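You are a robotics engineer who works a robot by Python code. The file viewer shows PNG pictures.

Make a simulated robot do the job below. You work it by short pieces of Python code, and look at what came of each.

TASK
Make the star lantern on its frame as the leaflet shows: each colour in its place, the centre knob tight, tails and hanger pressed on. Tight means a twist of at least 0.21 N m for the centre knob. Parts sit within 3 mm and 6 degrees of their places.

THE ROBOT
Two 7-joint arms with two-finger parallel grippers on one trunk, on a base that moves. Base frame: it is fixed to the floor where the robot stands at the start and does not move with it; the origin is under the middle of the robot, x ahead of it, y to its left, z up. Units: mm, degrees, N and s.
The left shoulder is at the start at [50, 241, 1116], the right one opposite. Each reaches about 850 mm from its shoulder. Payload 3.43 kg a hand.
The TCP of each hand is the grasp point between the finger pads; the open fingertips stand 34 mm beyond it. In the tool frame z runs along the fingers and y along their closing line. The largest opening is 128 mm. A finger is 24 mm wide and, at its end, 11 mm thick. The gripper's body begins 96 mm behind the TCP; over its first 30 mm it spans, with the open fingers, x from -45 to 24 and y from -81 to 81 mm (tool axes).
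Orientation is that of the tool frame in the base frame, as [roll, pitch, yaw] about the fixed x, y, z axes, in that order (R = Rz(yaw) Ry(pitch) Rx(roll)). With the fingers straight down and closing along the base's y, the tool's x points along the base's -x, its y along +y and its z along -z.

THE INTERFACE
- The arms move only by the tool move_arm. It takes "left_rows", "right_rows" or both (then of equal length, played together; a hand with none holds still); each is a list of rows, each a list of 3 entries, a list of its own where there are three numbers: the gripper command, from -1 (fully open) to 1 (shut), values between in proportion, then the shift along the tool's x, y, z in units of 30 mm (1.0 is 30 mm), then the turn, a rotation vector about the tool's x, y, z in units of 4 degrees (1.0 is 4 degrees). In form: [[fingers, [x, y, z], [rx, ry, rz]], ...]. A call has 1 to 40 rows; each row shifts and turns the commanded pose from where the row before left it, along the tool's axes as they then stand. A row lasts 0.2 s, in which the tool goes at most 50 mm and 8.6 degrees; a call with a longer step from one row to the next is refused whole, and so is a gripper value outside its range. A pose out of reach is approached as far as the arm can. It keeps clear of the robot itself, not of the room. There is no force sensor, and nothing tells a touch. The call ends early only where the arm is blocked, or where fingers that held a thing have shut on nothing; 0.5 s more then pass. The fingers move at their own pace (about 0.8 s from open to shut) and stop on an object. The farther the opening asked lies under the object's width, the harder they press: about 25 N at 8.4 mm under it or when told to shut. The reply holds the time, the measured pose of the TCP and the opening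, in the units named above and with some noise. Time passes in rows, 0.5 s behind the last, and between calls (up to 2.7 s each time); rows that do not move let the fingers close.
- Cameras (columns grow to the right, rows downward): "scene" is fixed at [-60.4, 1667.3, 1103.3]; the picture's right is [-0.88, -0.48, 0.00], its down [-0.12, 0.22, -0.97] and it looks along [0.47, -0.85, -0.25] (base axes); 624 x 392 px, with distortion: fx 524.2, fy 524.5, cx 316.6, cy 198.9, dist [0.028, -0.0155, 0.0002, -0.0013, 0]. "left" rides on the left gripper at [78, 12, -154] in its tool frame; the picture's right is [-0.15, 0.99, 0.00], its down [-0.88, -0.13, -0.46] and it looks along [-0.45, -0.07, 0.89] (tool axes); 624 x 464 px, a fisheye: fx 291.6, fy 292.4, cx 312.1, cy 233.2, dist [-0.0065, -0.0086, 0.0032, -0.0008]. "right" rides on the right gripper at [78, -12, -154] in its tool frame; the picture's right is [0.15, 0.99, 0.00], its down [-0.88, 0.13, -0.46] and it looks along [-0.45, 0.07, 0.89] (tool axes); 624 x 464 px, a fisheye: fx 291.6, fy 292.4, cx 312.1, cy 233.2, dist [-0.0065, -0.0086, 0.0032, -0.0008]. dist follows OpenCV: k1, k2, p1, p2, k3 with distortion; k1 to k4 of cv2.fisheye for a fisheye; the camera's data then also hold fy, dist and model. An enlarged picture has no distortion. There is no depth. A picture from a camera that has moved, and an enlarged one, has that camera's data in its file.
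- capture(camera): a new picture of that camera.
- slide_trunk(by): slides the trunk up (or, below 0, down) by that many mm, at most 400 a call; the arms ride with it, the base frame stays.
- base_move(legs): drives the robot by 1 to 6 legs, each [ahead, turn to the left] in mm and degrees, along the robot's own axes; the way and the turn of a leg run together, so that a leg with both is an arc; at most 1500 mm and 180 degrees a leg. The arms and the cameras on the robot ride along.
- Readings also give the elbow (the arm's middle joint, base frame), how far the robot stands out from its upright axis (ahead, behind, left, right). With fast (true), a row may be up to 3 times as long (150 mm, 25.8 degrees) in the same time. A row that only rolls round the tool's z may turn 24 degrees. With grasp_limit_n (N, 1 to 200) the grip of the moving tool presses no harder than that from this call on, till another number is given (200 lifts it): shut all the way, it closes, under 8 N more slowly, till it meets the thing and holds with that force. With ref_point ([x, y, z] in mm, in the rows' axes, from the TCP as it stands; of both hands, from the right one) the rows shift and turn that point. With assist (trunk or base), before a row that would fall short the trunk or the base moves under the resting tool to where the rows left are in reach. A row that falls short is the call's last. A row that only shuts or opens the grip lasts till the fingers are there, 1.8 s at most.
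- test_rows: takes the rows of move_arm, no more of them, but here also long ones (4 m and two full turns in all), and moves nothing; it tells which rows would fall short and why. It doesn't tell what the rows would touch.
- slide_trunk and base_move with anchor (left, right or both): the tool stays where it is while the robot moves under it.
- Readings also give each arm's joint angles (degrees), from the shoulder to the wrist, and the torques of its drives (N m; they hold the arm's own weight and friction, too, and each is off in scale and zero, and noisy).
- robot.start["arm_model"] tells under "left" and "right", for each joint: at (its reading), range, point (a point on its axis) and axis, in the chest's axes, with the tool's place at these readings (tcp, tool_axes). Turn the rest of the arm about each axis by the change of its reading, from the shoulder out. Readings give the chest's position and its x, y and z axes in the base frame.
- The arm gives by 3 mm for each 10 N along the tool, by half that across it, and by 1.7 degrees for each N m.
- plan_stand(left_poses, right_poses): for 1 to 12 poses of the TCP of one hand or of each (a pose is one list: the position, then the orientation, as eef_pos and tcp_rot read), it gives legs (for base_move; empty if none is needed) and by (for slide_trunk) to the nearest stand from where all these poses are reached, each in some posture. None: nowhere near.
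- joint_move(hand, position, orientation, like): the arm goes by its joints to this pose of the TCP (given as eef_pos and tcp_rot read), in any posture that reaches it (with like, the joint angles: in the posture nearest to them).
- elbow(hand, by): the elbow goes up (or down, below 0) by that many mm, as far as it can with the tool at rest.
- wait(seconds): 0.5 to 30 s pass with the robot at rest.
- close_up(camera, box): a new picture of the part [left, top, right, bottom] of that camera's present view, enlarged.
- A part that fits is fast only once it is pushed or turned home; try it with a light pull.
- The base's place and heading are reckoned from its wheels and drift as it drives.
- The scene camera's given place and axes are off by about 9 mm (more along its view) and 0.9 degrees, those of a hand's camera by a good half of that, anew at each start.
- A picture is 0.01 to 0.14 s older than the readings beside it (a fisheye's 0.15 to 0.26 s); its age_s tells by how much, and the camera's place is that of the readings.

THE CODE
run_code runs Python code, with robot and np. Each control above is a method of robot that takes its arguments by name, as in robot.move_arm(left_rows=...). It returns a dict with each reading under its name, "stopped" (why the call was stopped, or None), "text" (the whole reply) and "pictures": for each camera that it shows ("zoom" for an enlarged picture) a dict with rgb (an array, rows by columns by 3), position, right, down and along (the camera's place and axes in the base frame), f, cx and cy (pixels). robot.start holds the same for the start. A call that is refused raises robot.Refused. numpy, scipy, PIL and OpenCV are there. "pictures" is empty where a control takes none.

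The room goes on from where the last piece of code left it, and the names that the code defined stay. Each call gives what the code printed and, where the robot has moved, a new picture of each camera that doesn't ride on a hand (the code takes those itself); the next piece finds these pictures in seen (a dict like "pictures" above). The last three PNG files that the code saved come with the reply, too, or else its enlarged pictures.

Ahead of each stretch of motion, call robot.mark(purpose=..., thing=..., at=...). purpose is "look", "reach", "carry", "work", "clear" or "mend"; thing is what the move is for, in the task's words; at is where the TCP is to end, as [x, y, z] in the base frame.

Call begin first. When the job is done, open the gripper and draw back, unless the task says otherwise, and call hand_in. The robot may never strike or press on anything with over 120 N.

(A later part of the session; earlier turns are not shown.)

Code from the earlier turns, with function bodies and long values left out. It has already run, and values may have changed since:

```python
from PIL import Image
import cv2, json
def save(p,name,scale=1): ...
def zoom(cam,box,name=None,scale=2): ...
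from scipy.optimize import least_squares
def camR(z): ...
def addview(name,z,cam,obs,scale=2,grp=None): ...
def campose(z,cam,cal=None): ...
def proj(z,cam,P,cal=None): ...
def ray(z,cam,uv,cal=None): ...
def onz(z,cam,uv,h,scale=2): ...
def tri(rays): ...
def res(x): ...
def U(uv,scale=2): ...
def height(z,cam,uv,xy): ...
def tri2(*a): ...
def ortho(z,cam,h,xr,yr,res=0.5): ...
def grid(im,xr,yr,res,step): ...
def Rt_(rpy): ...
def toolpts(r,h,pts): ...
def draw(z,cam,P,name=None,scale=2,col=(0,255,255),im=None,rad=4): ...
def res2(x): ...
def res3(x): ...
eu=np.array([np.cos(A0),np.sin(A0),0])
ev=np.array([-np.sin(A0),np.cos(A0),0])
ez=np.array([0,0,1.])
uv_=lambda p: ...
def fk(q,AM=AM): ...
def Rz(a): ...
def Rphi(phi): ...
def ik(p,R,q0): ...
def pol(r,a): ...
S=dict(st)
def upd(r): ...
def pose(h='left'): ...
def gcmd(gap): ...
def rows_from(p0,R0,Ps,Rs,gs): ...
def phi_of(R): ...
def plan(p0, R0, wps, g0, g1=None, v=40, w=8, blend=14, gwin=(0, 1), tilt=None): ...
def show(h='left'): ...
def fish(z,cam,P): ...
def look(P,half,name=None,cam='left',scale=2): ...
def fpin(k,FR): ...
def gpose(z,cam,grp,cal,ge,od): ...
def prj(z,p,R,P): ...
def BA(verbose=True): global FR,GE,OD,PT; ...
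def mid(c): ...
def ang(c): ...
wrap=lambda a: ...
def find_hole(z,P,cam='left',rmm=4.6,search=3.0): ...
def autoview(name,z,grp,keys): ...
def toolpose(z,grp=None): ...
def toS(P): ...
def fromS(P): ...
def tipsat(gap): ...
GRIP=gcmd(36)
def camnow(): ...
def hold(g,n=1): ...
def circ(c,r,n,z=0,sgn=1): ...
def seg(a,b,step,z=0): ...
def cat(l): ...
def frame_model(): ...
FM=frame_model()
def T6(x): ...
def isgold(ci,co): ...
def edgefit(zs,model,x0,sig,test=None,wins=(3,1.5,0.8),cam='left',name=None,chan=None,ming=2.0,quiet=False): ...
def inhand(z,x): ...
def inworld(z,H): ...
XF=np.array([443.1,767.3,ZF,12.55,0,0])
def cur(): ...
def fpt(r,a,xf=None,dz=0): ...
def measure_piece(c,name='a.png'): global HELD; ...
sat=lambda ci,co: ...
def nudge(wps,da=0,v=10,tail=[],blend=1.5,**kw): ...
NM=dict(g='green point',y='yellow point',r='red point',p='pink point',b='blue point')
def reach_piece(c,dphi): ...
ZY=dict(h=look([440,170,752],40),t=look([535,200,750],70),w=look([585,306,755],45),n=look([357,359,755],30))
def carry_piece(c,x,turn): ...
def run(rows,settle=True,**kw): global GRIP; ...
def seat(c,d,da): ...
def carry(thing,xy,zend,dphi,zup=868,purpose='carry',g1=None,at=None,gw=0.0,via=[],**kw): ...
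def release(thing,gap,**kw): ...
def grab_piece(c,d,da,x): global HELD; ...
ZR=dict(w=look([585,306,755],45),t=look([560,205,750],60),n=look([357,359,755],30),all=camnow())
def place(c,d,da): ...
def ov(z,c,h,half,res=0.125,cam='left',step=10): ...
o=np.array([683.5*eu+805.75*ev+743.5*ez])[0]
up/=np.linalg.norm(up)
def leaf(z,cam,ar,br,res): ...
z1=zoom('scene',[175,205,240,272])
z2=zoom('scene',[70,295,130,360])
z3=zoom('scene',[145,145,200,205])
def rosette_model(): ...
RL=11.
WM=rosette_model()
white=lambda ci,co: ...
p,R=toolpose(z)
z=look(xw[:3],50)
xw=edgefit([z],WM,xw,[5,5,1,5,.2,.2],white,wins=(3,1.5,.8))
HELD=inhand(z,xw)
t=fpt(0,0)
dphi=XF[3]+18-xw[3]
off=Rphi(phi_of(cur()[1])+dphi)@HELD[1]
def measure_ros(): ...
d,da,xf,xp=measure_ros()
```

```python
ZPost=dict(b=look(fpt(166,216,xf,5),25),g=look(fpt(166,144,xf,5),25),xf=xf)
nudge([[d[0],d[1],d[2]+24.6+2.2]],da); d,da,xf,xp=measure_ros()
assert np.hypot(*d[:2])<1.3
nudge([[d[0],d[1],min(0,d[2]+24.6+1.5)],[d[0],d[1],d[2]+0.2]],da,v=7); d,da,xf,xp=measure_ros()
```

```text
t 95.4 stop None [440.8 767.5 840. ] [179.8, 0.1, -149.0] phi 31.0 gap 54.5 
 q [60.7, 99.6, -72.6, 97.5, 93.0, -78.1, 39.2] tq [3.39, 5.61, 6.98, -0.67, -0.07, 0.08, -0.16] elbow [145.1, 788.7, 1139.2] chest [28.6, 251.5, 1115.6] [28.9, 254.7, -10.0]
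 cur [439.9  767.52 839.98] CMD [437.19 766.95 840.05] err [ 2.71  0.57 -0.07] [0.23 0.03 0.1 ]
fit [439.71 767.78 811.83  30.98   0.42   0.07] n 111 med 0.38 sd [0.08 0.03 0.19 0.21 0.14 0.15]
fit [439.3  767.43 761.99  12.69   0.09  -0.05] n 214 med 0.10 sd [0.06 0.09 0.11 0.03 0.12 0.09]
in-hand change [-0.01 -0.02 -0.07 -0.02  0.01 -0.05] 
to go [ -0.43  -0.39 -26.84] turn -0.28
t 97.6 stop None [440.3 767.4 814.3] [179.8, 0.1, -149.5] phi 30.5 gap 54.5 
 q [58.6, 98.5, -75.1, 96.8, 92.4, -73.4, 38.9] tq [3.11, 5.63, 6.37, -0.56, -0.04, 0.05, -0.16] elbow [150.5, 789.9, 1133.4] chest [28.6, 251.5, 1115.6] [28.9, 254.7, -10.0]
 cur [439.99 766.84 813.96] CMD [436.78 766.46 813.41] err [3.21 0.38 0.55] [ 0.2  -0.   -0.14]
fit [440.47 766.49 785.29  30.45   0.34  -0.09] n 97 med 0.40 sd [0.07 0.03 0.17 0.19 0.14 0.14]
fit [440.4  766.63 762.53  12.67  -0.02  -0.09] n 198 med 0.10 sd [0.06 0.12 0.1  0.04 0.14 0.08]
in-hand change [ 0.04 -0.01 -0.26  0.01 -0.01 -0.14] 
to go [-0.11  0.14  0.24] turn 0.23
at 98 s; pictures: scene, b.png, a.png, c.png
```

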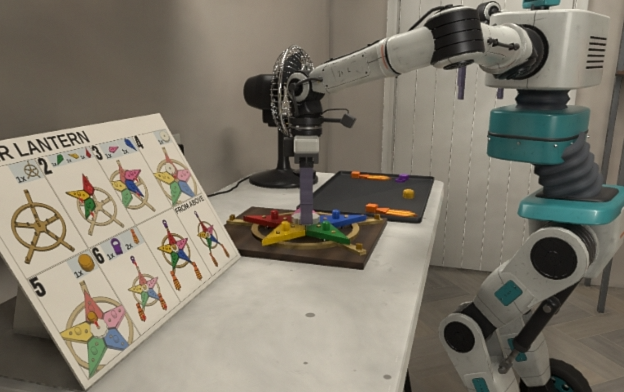

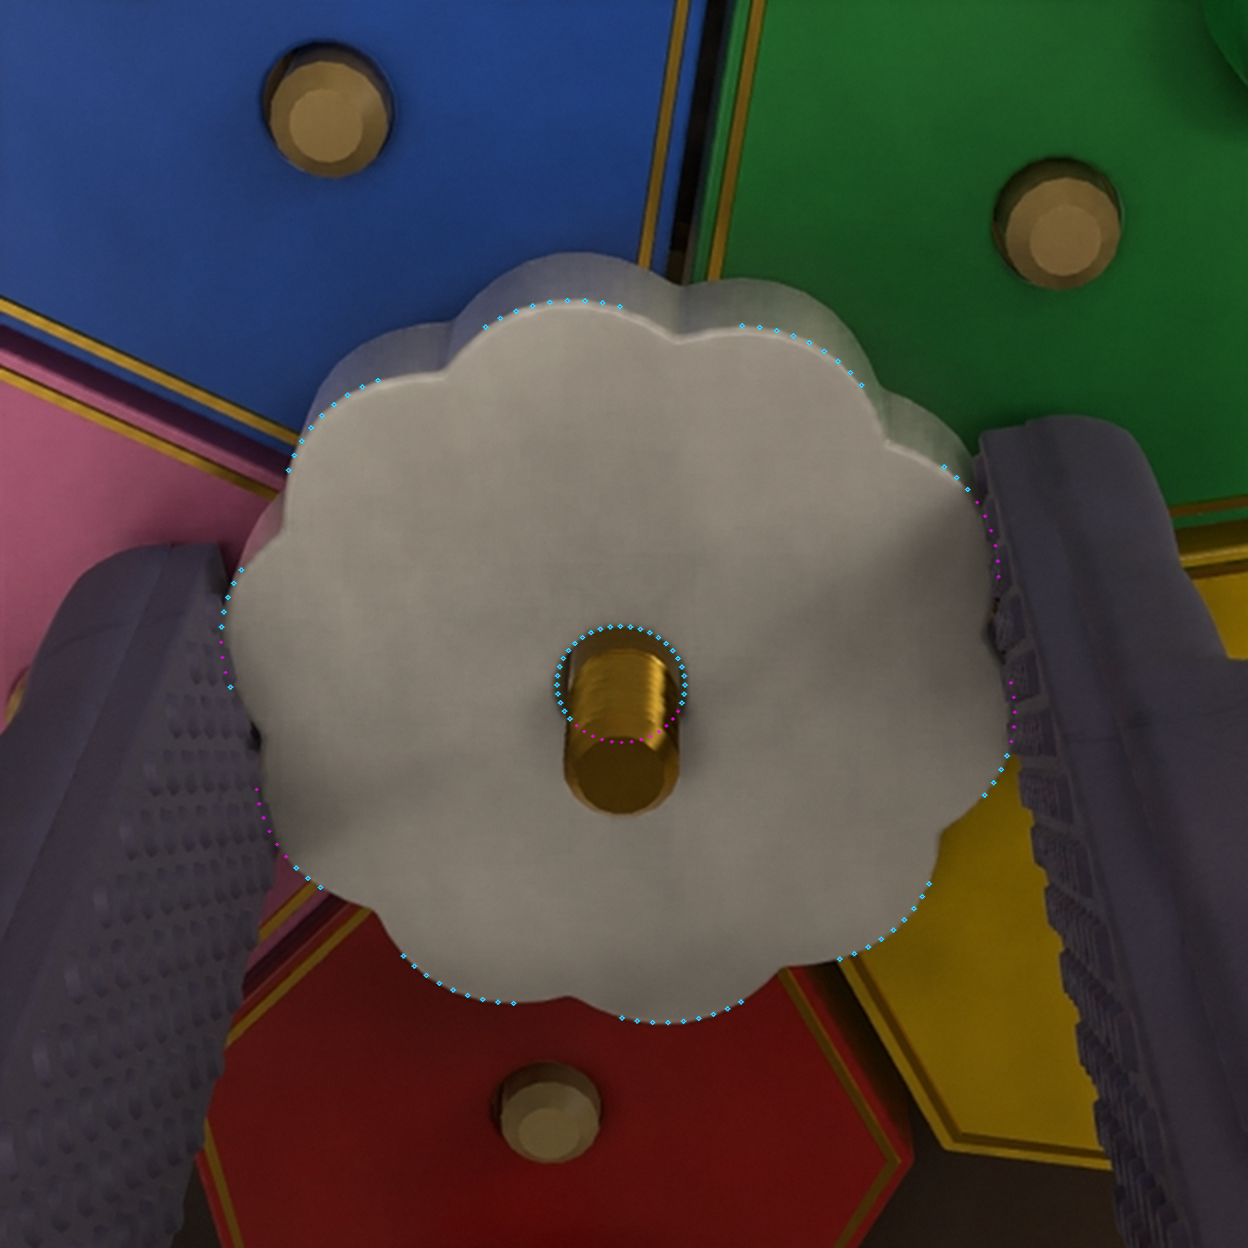

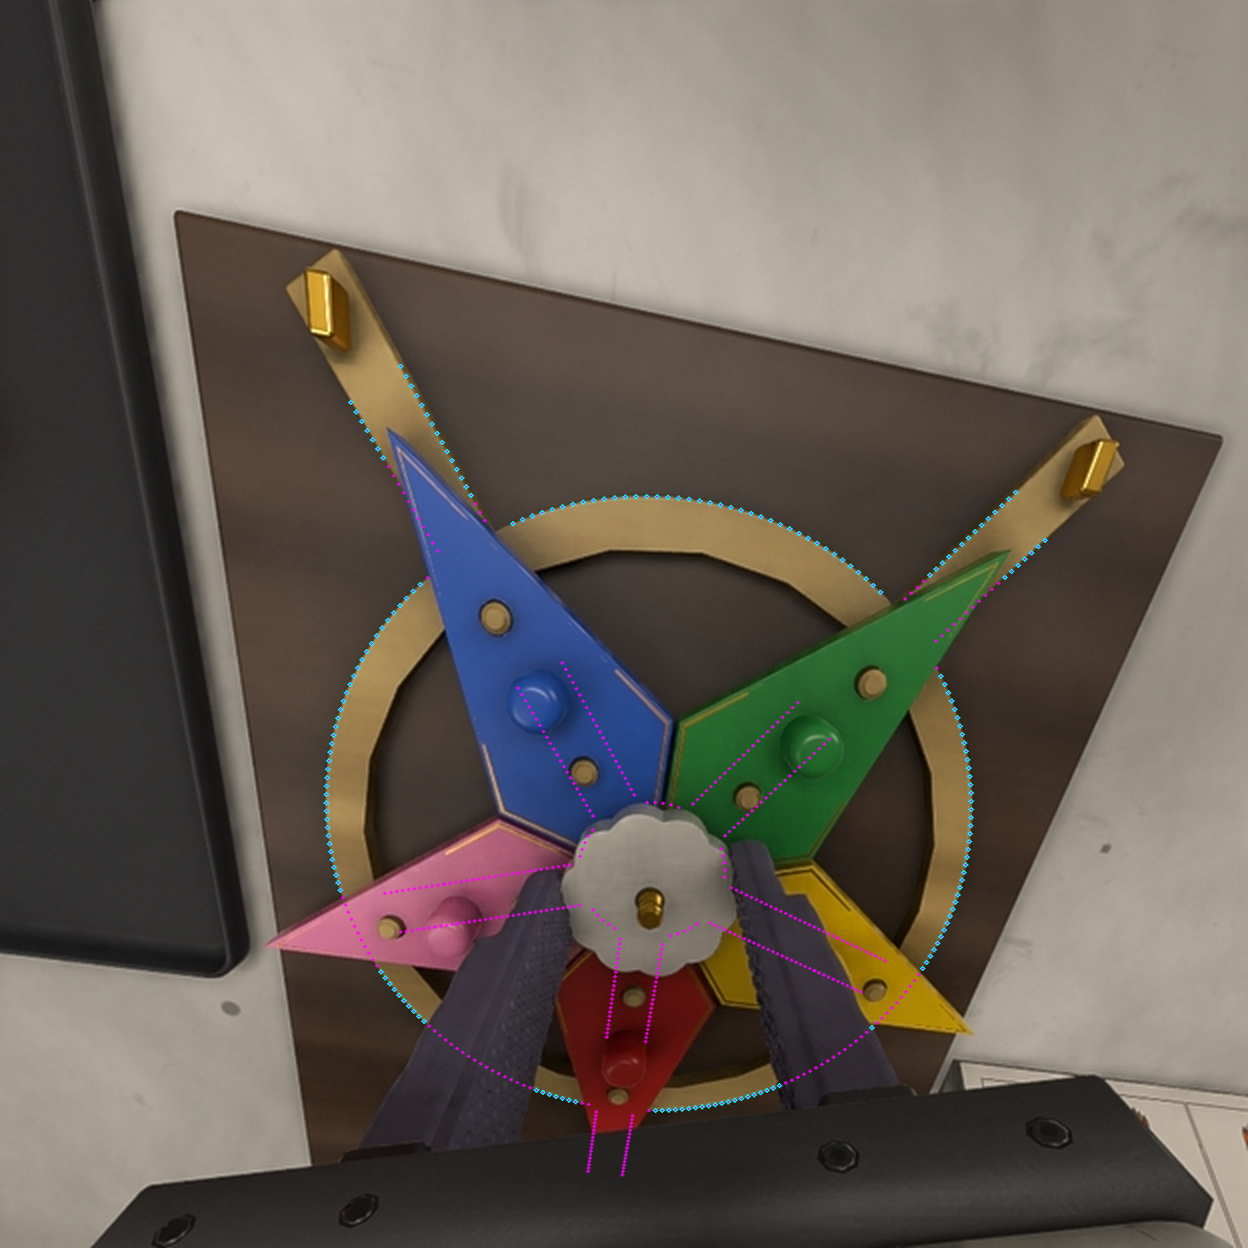

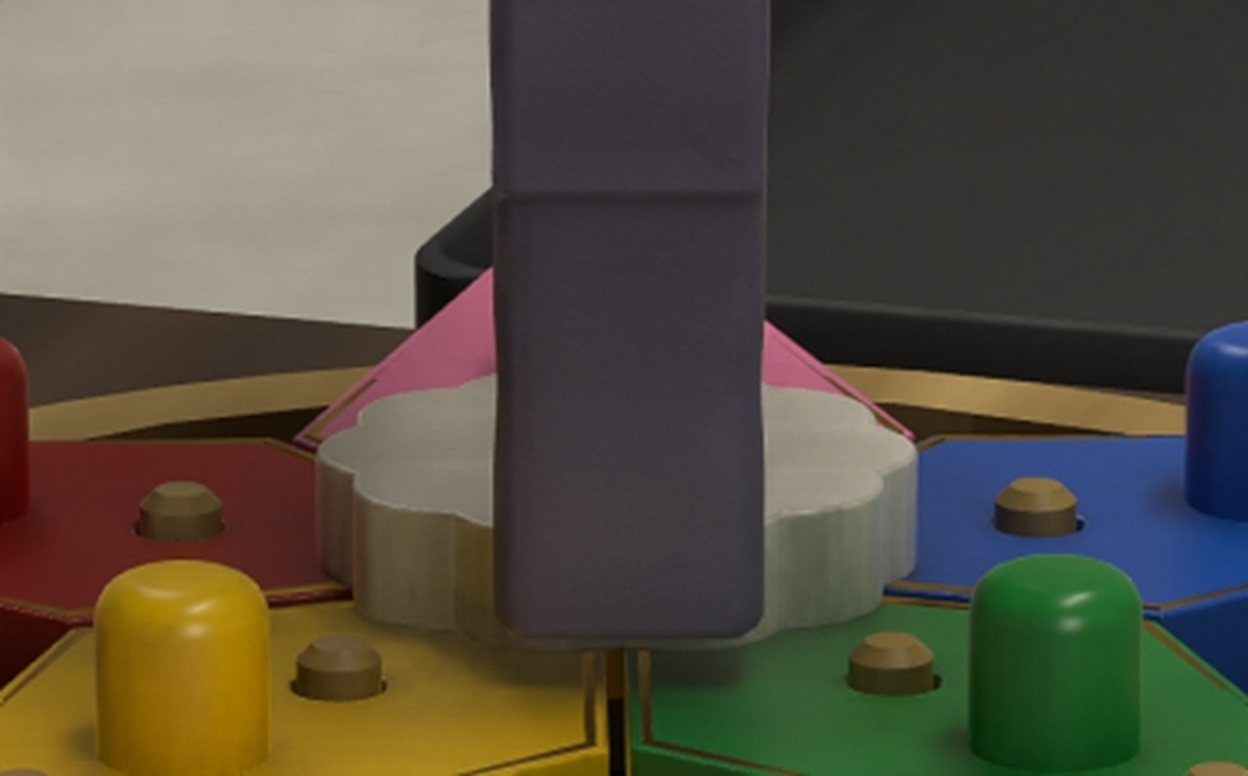

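```python
release('white rosette',64)
carry('centre knob',(356.8,359.8),802,55-phi_of(cur()[1]),zup=860,purpose='reach',g1=gcmd(48),gw=0.25,at=[356.8,359.8,781])
zk=look([357,360,755],32,'b.png'); zks=look(toS([357,360,755])[0],40,'c.png',cam='scene'); zsc=look(toS(fpt(0,0)+[0,0,30])[0],40,'a.png',cam='scene')
```

```text
t 98.3 stop None [440.3 767.4 814.3] [179.8, 0.1, -149.5] phi 30.5 gap 64.6 
 q [58.6, 98.5, -75.1, 96.8, 92.4, -73.4, 38.9] tq [3.32, 5.95, 6.38, -0.5, -0.11, 0.09, -0.15] elbow [150.5, 789.9, 1133.4] chest [28.6, 251.5, 1115.6] [28.9, 254.7, -10.0]
 cur [439.93 766.84 813.96] CMD [436.78 766.46 813.41] err [3.15 0.38 0.54] [ 0.2  -0.   -0.14]
rows 15
t 102.2 stop None [354.7 359.7 801.4] [179.9, 0.0, -124.9] phi 55.1 gap 48.2 
 q [63.0, 47.8, -79.4, 133.6, 70.3, -95.1, 148.1] tq [8.45, 0.69, 5.48, 1.85, -0.09, 0.11, -0.11] elbow [352.0, 661.4, 1017.2] chest [27.8, 251.8, 1115.5] [28.9, 254.7, -10.0]
 cur [354.75 359.82 801.6 ] CMD [356.8 359.8 802. ] err [-2.05  0.02 -0.4 ] [-0.01  0.12  0.1 ]
at 102 s; pictures: scene, b.png, c.png, a.png
```

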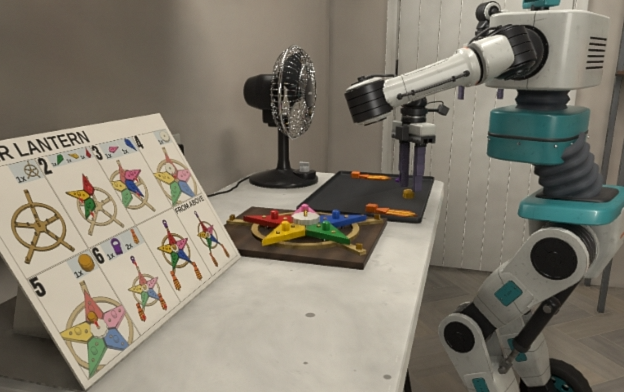

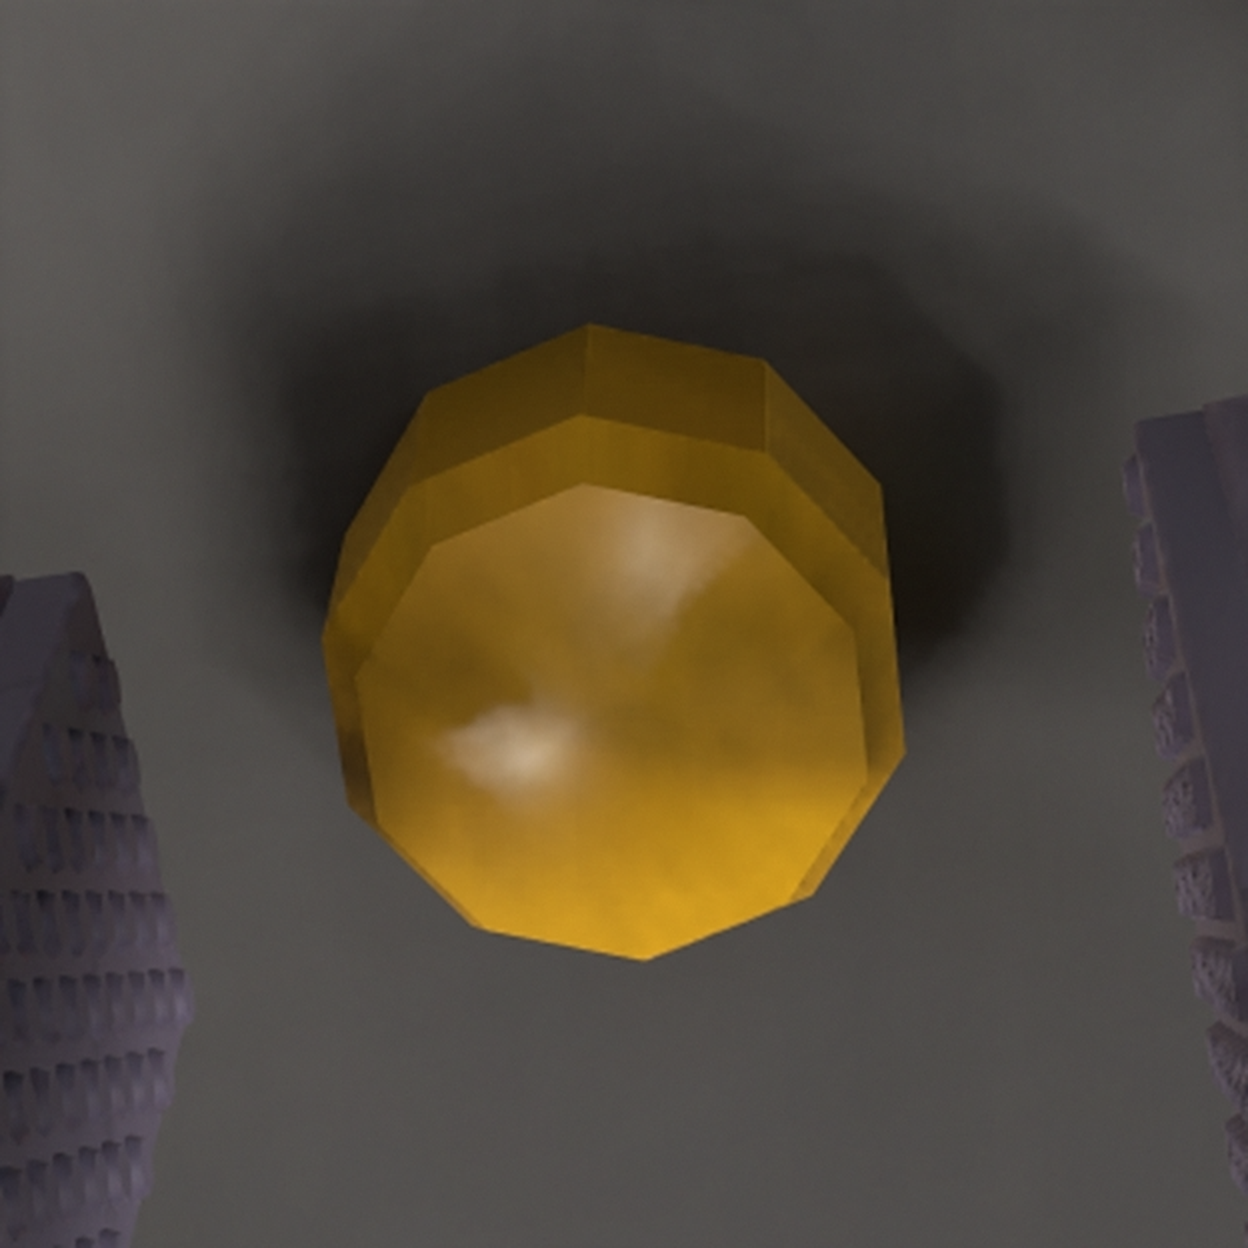

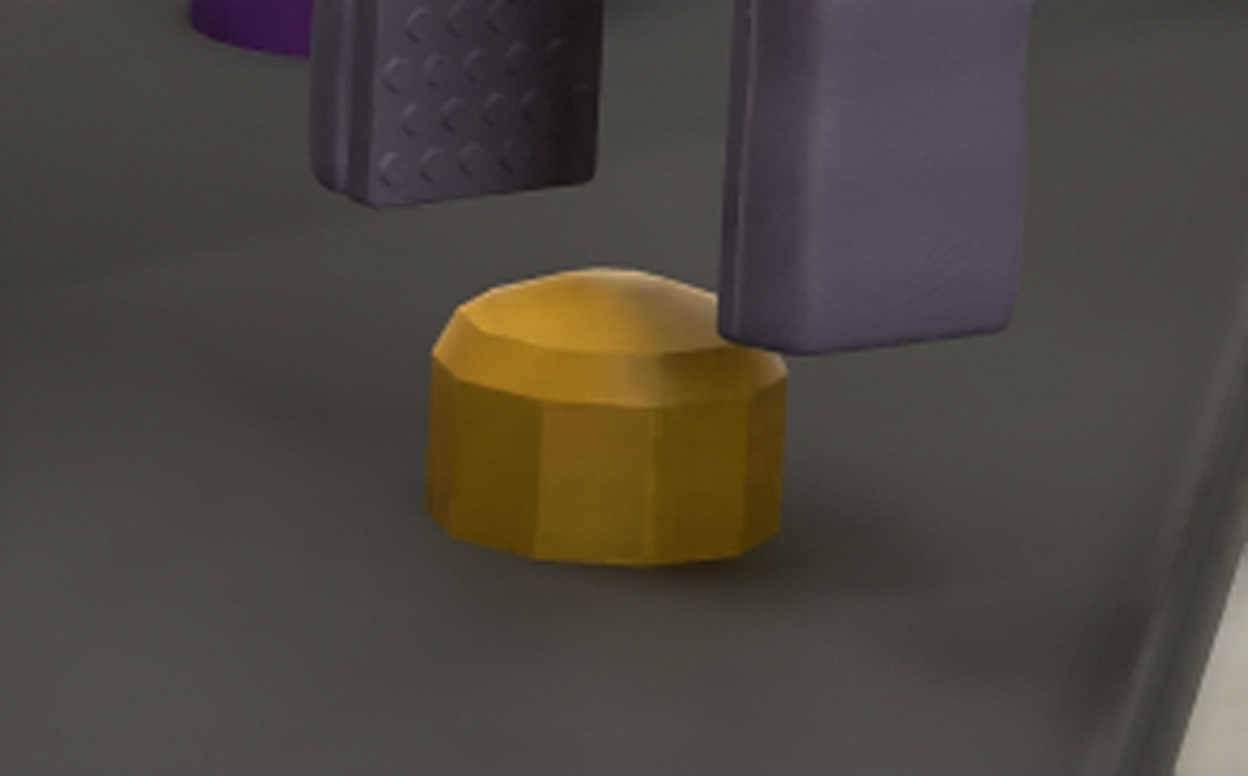

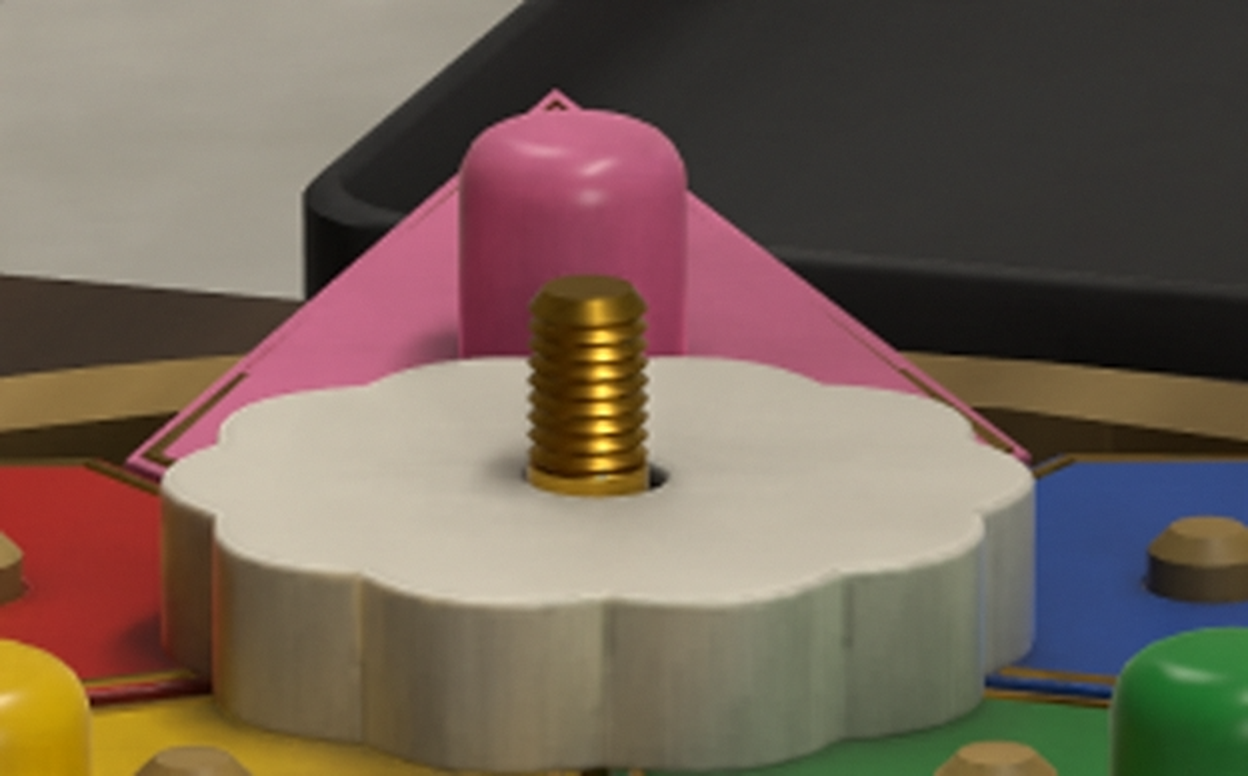

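```python
KO=[(0,0,(590,323)),(0,-1,(766,360)),(0,-2,(881,485)),(0,1,(427,394)),(1,0,(582,414)),(1,-1,(768,452)),(1,-2,(889,582)),(1,-3,(905,750)),(1,1,(409,487)),(1,2,(322,637)),(1,3,(348,805)),
(2,0,(584,483)),(2,-1,(747,516)),(2,-2,(854,631)),(2,-3,(866,783)),(2,1,(431,547)),(2,2,(355,679)),(2,3,(376,826))]
def kv(x,lv,k,sh):
    r=[sh[0],sh[0],sh[2]][lv]; h=[0,sh[1],sh[3]][lv]; a=np.radians(x[3]+36*k); return np.array([x[0]+r*np.cos(a),x[1]+r*np.sin(a),x[2]+h])
def f(x): return np.r_[np.concatenate([proj(zk,'left',kv(x,l,k,x[4:]))[0]-U(uv) for l,k,uv in KO])/0.7,(x[2]-743.4)/0.7,(x[5]-13.9)/.3]
s_=least_squares(f,[357,360,743.4,235,15,14,13,18]); print(s_.x,np.abs(s_.fun).max())
KS=s_.x[4:]; xk=np.r_[s_.x[:4],0,0]
KV=np.array([kv([0,0,0,0],l,k,KS) for l in range(3) for k in range(10)])
def kpts(x): R,t=T6(x); return KV@R.T+t
draw(zks,'scene',toS(kpts(xk)),'c.png'); p,R=toolpose(zk); print(xk[:3]-p,phi_of(R))
def knob_model(x,z):
    R,t=T6(x); c=(campose(z,'left')[0]-t)@R; l=[]; V=KV.reshape(3,10,3); apex=np.array([0,0,21.5])
    for k in range(10):
        k2=(k+1)%10; vis=[False]
        for A,B,Cc in ((V[0,k],V[0,k2],V[1,k]),(V[1,k],V[1,k2],V[2,k]),(V[2,k],V[2,k2],apex)): vis.append(np.cross(B-A,Cc-A)@(c-A)>0)
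        lv=vis.index(True)-1; a,b=V[lv,k],V[lv,k2]; l.append(seg((a+.12*(b-a))[:2],(b+.12*(a-b))[:2],0.8,a[2]))
    return cat(l)
yel=lambda c:200*(c[:,0]-c[:,2])/(c[:,0]+c[:,2]+20)
ktest=lambda ci,co: ci[0]>2.2*ci[2] and co[0]<1.8*co[2]
print(edgefit([zk],knob_model(xk,zk),xk,[3,3,1,5,.2,.2],ktest,wins=(1,.5),chan=yel,name='b.png'))
```

```text
[357.84 360.34 743.36 231.92  15.12  13.78  13.11  18.18] 2.401418049674606
[  3.04   0.41 -58.44] 55.106337155372124
fit [357.56 360.15 744.08 232.22   0.08   0.01] n 76 med 0.20 sd [0.05 0.05 0.18 0.32 0.17 0.18]
[357.56 360.15 744.08 232.22   0.08   0.01]
at 102 s; pictures: c.png, b.png
```

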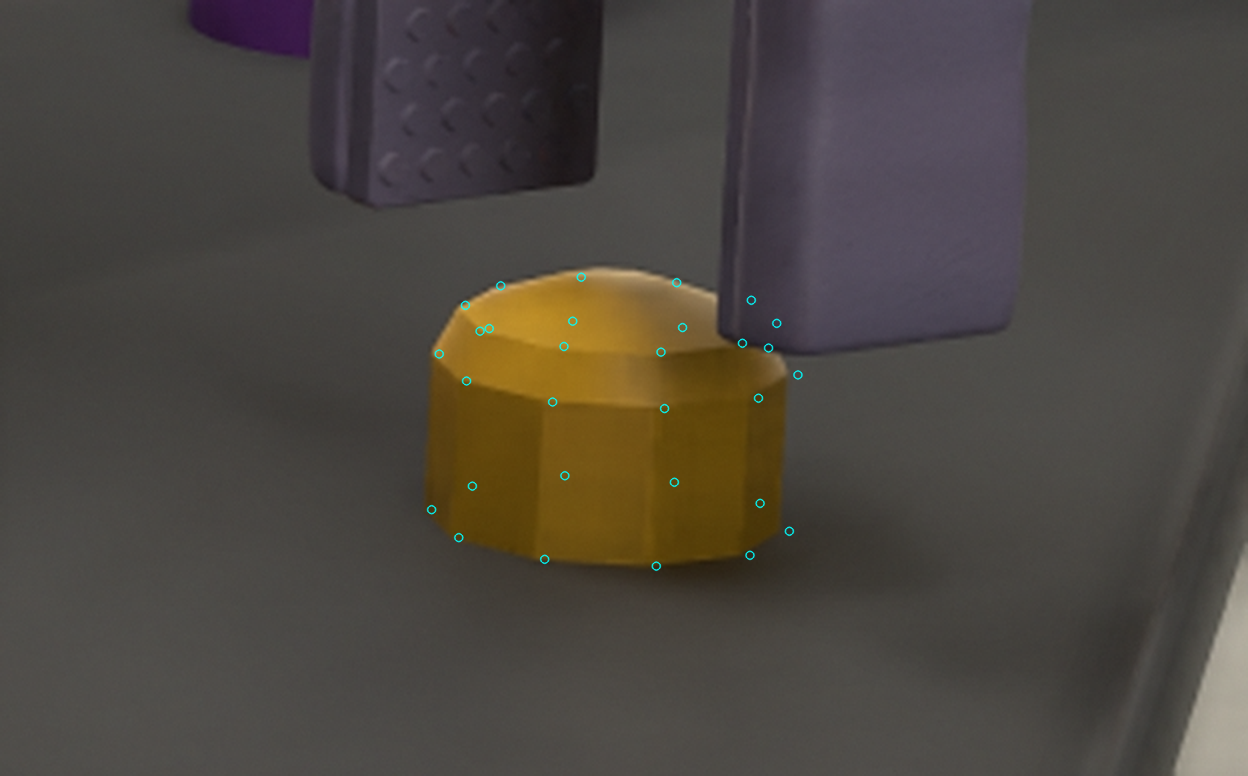

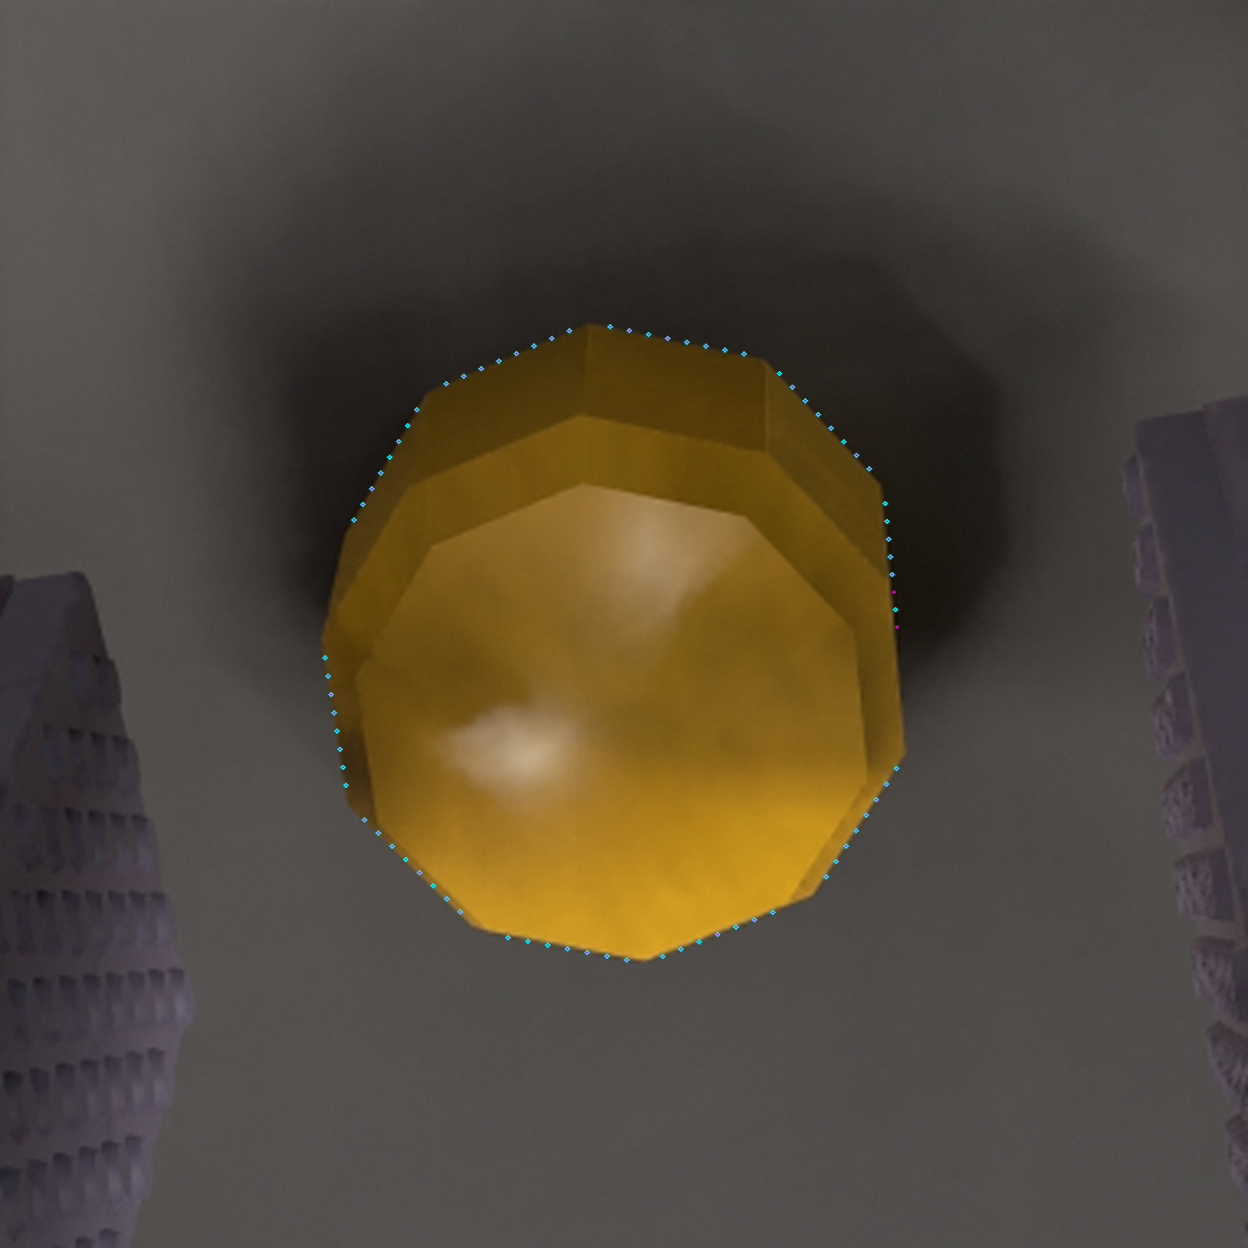

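```python
d=xk[:3]+[-.2,-.1,38.0]-p; da=xk[3]-180-phi_of(R)
run(plan(p,R,[(p[0]+d[0],p[1]+d[1],p[2]+d[2]*.5,da),(*(p+d),da)],GRIP,v=12,blend=3)+hold(GRIP)+hold(1),settle=False)
z=look(xk[:3]+[0,0,10],32); xk=edgefit([z],knob_model(xk,z),xk,[3,3,.5,5,.2,.2],ktest,wins=(3,1.5,.5),chan=yel); HELD=inhand(z,xk); print(HELD[1])
assert 26<S['left_finger_gap']<30 and 35.5<HELD[1][2]<40.5
t=fpt(0,0); dphi=152-phi_of(cur()[1]); off=Rphi(152)@HELD[1]
carry('centre knob',t-off,(t-off)[2]+36.6+5,dphi,zup=870,at=t-off+[0,0,30])
def measure_knob(fit=True):
    x0=inworld(camnow(),HELD); zh=look(x0[:3]+[0,0,10],32)
    xp=edgefit([zh],knob_model(x0,zh),x0,[3,3,.3,5,.2,.2],ktest,wins=(1.5,.8,.5),chan=yel,name='b.png') if fit else x0
    if not fit: draw(zh,'left',kpts(x0),'b.png')
    xf=edgefit([look(fpt(30,phi_of(cur()[1])+180-XF[3]),150)],FM,XF,[5,5,1,2,.2,.2],isgold,wins=(4,3,1.5,.8),name='a.png')
    d=fpt(0,0,xf,23)-x0[:3]; print('in-hand change',xp-x0,'\nto go',d,'tilt vs frame',x0[4:]-xf[4:])
    global ZSK; ZSK=look(toS(fpt(0,0)+[0,0,30])[0],40,'c.png',cam='scene'); return d,xf,xp
d,xf,xp=measure_knob()
```

```text
t 104.5 stop None [358.  361.  782.3] [-180.0, 0.2, -128.1] phi 51.9 gap 29.2 
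 q [61.1, 48.0, -81.4, 131.9, 66.8, -93.0, 143.6] tq [7.54, 0.48, 5.16, 2.19, -0.13, 0.11, -0.17] elbow [349.9, 662.6, 1009.1] chest [27.8, 251.8, 1115.5] [28.9, 254.7, -10.0]
 cur [358.16 360.46 782.22] CMD [359.7  360.13 781.57] err [-1.54  0.33  0.64] [ 0.08 -0.02  0.12]
fit [357.98 359.03 744.2  232.07  -0.1    0.01] n 57 med 0.16 sd [0.06 0.04 0.17 0.36 0.18 0.19]
[ 1.06 -0.22 37.92]
rows 17
t 108.9 stop None [439.4 769.4 840.2] [-179.8, -0.1, -28.1] phi 151.9 gap 29.2 
 q [61.7, 99.8, -73.5, 97.6, 93.0, -77.9, 159.9] tq [3.26, 5.8, 6.87, -0.62, -0.06, 0.09, -0.18] elbow [144.1, 789.8, 1137.4] chest [28.1, 251.4, 1115.0] [28.9, 254.7, -10.0]
 cur [438.47 768.63 840.38] CMD [438.56 768.6  841.82] err [-0.09  0.03 -1.44] [ 0.09 -0.17  0.01]
fit [438.6  767.76 802.36 -27.18  -0.08  -0.27] n 47 med 0.55 sd [0.06 0.06 0.16 0.38 0.19 0.19]
fit [439.88 767.05 762.58  12.8   -0.03   0.02] n 196 med 0.10 sd [0.09 0.08 0.11 0.05 0.11 0.12]
in-hand change [-0.09  0.16 -0.28  0.59  0.04  0.16] 
to go [  1.2   -0.53 -17.06] tilt vs frame [-0.09 -0.45]
at 109 s; pictures: scene, b.png, a.png, c.png
```

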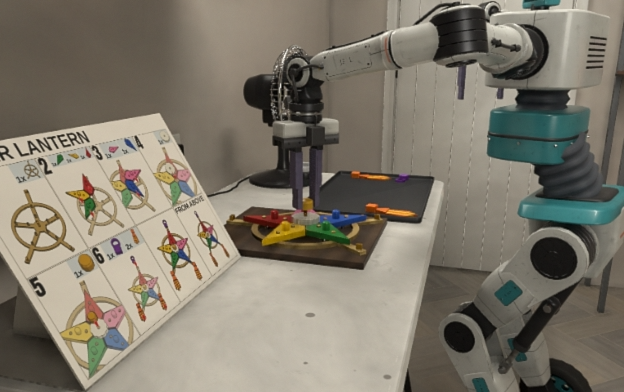

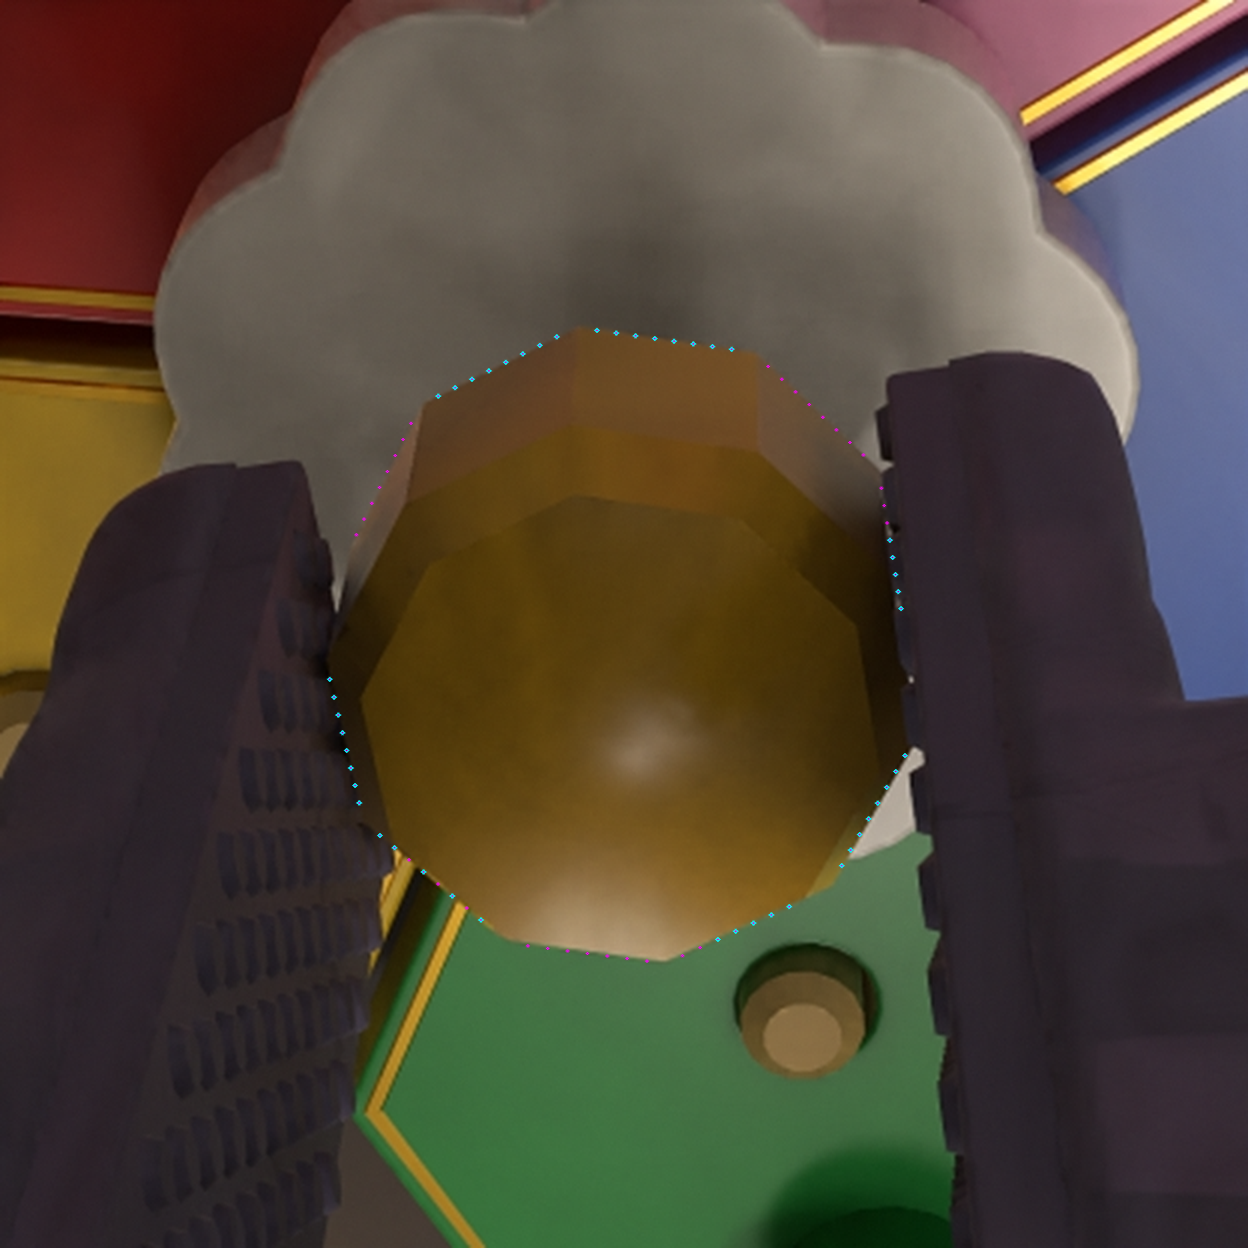

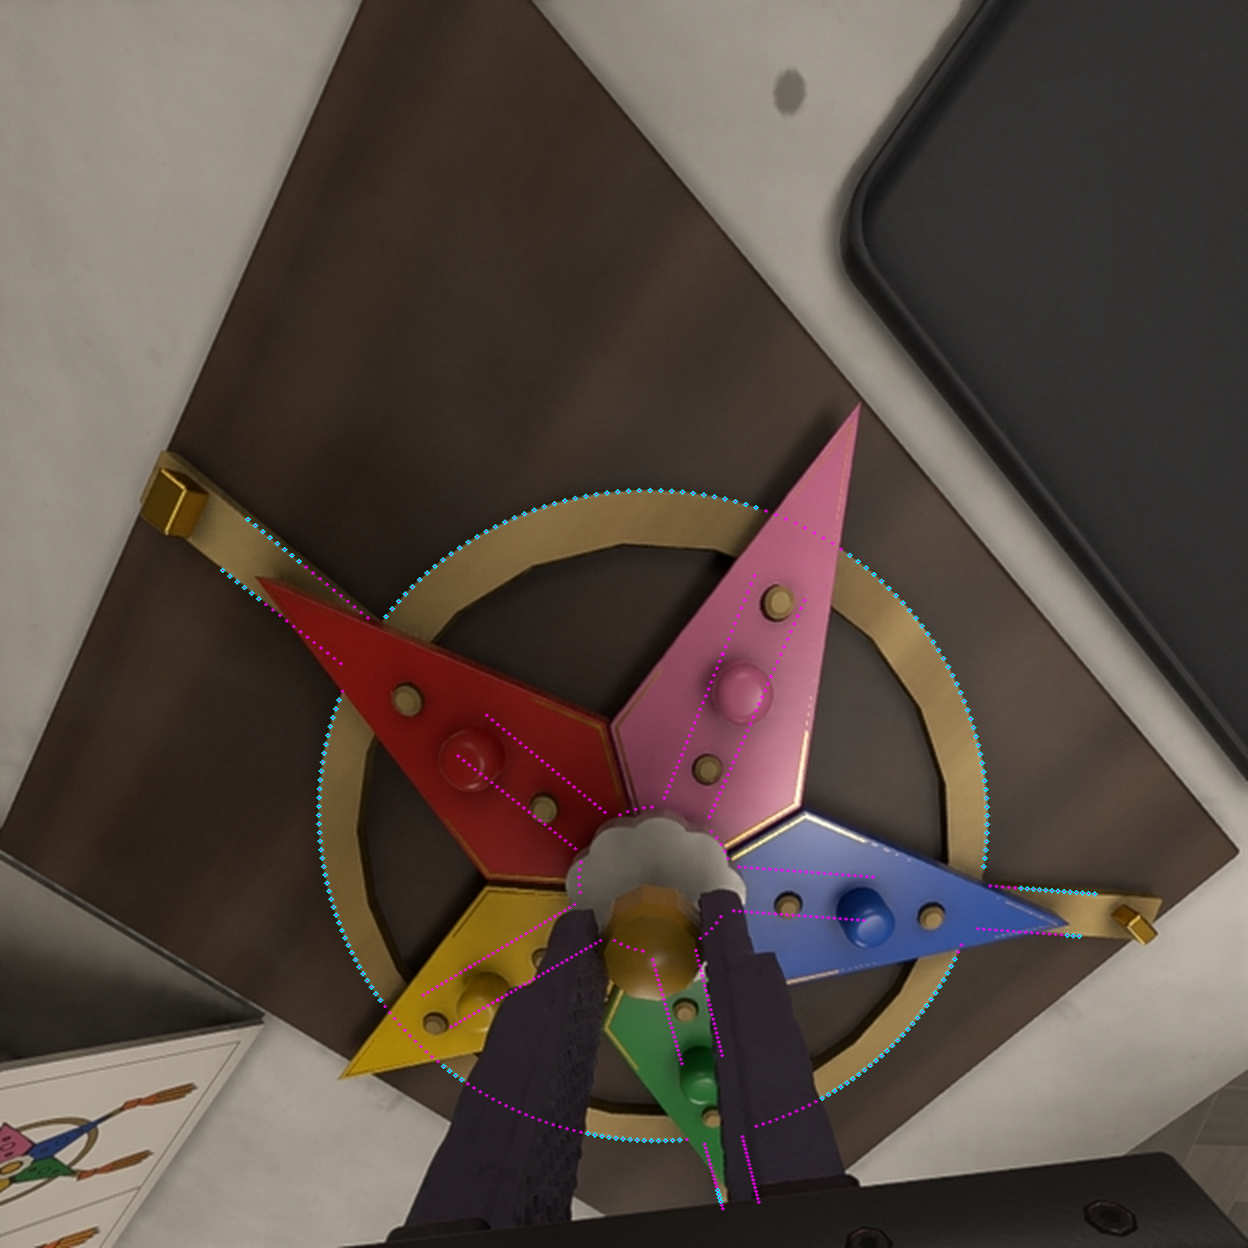

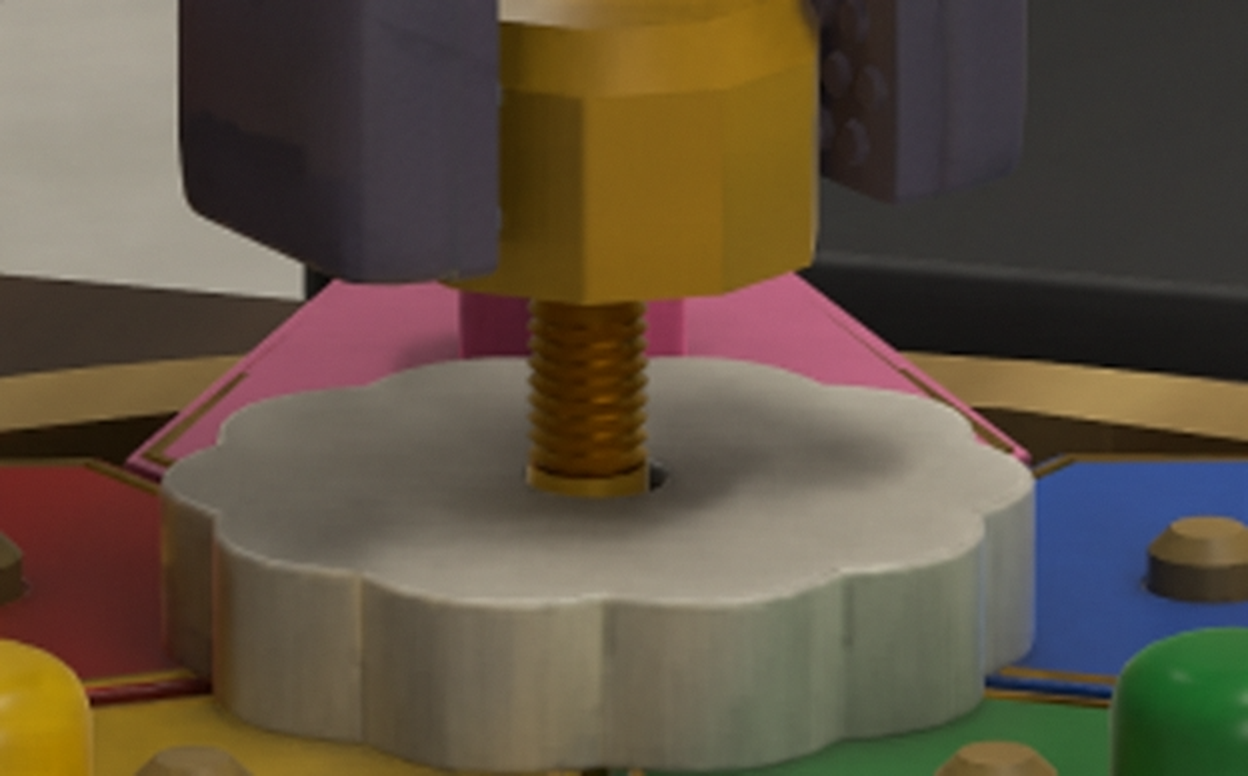

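```python
ZPost['h']=look(fpt(166,0,xf,5),25); ZPost['xfh']=xf
def tq(): return np.array(S['left_joint torques'])
def force(ref):
    q=S['left_joint angles']; t,R,pts,axs=fk(q); tip=t+R[:,2]*34; J=np.cross(axs,tip-pts); w=1/np.array([.5,.6,.3,.3,.1,.1,.05])
    dt=tq()-ref; F=np.linalg.lstsq((J*w[:,None])[:6],-(dt*w)[:6],rcond=None)[0]; F=np.array(S['chest axes']).T@F
    print(' force on tool',F,'dtau7 %.2f'%dt[6]); return F
TQ0=tq()
nudge([[d[0],d[1],-2.2],[d[0],d[1],-7.7]],0,v=4); force(TQ0)
d,xf,xp=measure_knob()
```

```text
t 110.5 stop None [439.9 767.8 833.4] [-179.8, -0.1, -28.1] phi 151.9 gap 29.2 
 q [61.1, 99.3, -74.2, 97.2, 92.8, -76.7, 160.1] tq [3.54, 5.09, 6.79, -0.74, -0.07, 0.08, -0.17] elbow [146.5, 788.6, 1135.9] chest [28.1, 251.4, 1115.0] [28.9, 254.7, -10.0]
 cur [439.94 767.45 833.49] CMD [439.74 768.06 834.12] err [ 0.2  -0.61 -0.63] [ 0.12 -0.19 -0.02]
 force on tool [-0.  0.  0.] dtau7 0.01
fit [441.03 767.01 795.26 -27.48  -0.05  -0.32] n 51 med 0.39 sd [0.06 0.06 0.16 0.39 0.19 0.19]
fit [441.16 766.94 763.5   12.76  -0.     0.02] n 193 med 0.10 sd [0.1  0.08 0.11 0.05 0.11 0.12]
in-hand change [-0.11  0.14 -0.4   0.35  0.01  0.14] 
to go [ 0.02  0.07 -9.16] tilt vs frame [-0.06 -0.48]
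at 111 s; pictures: scene, b.png, a.png, c.png
```

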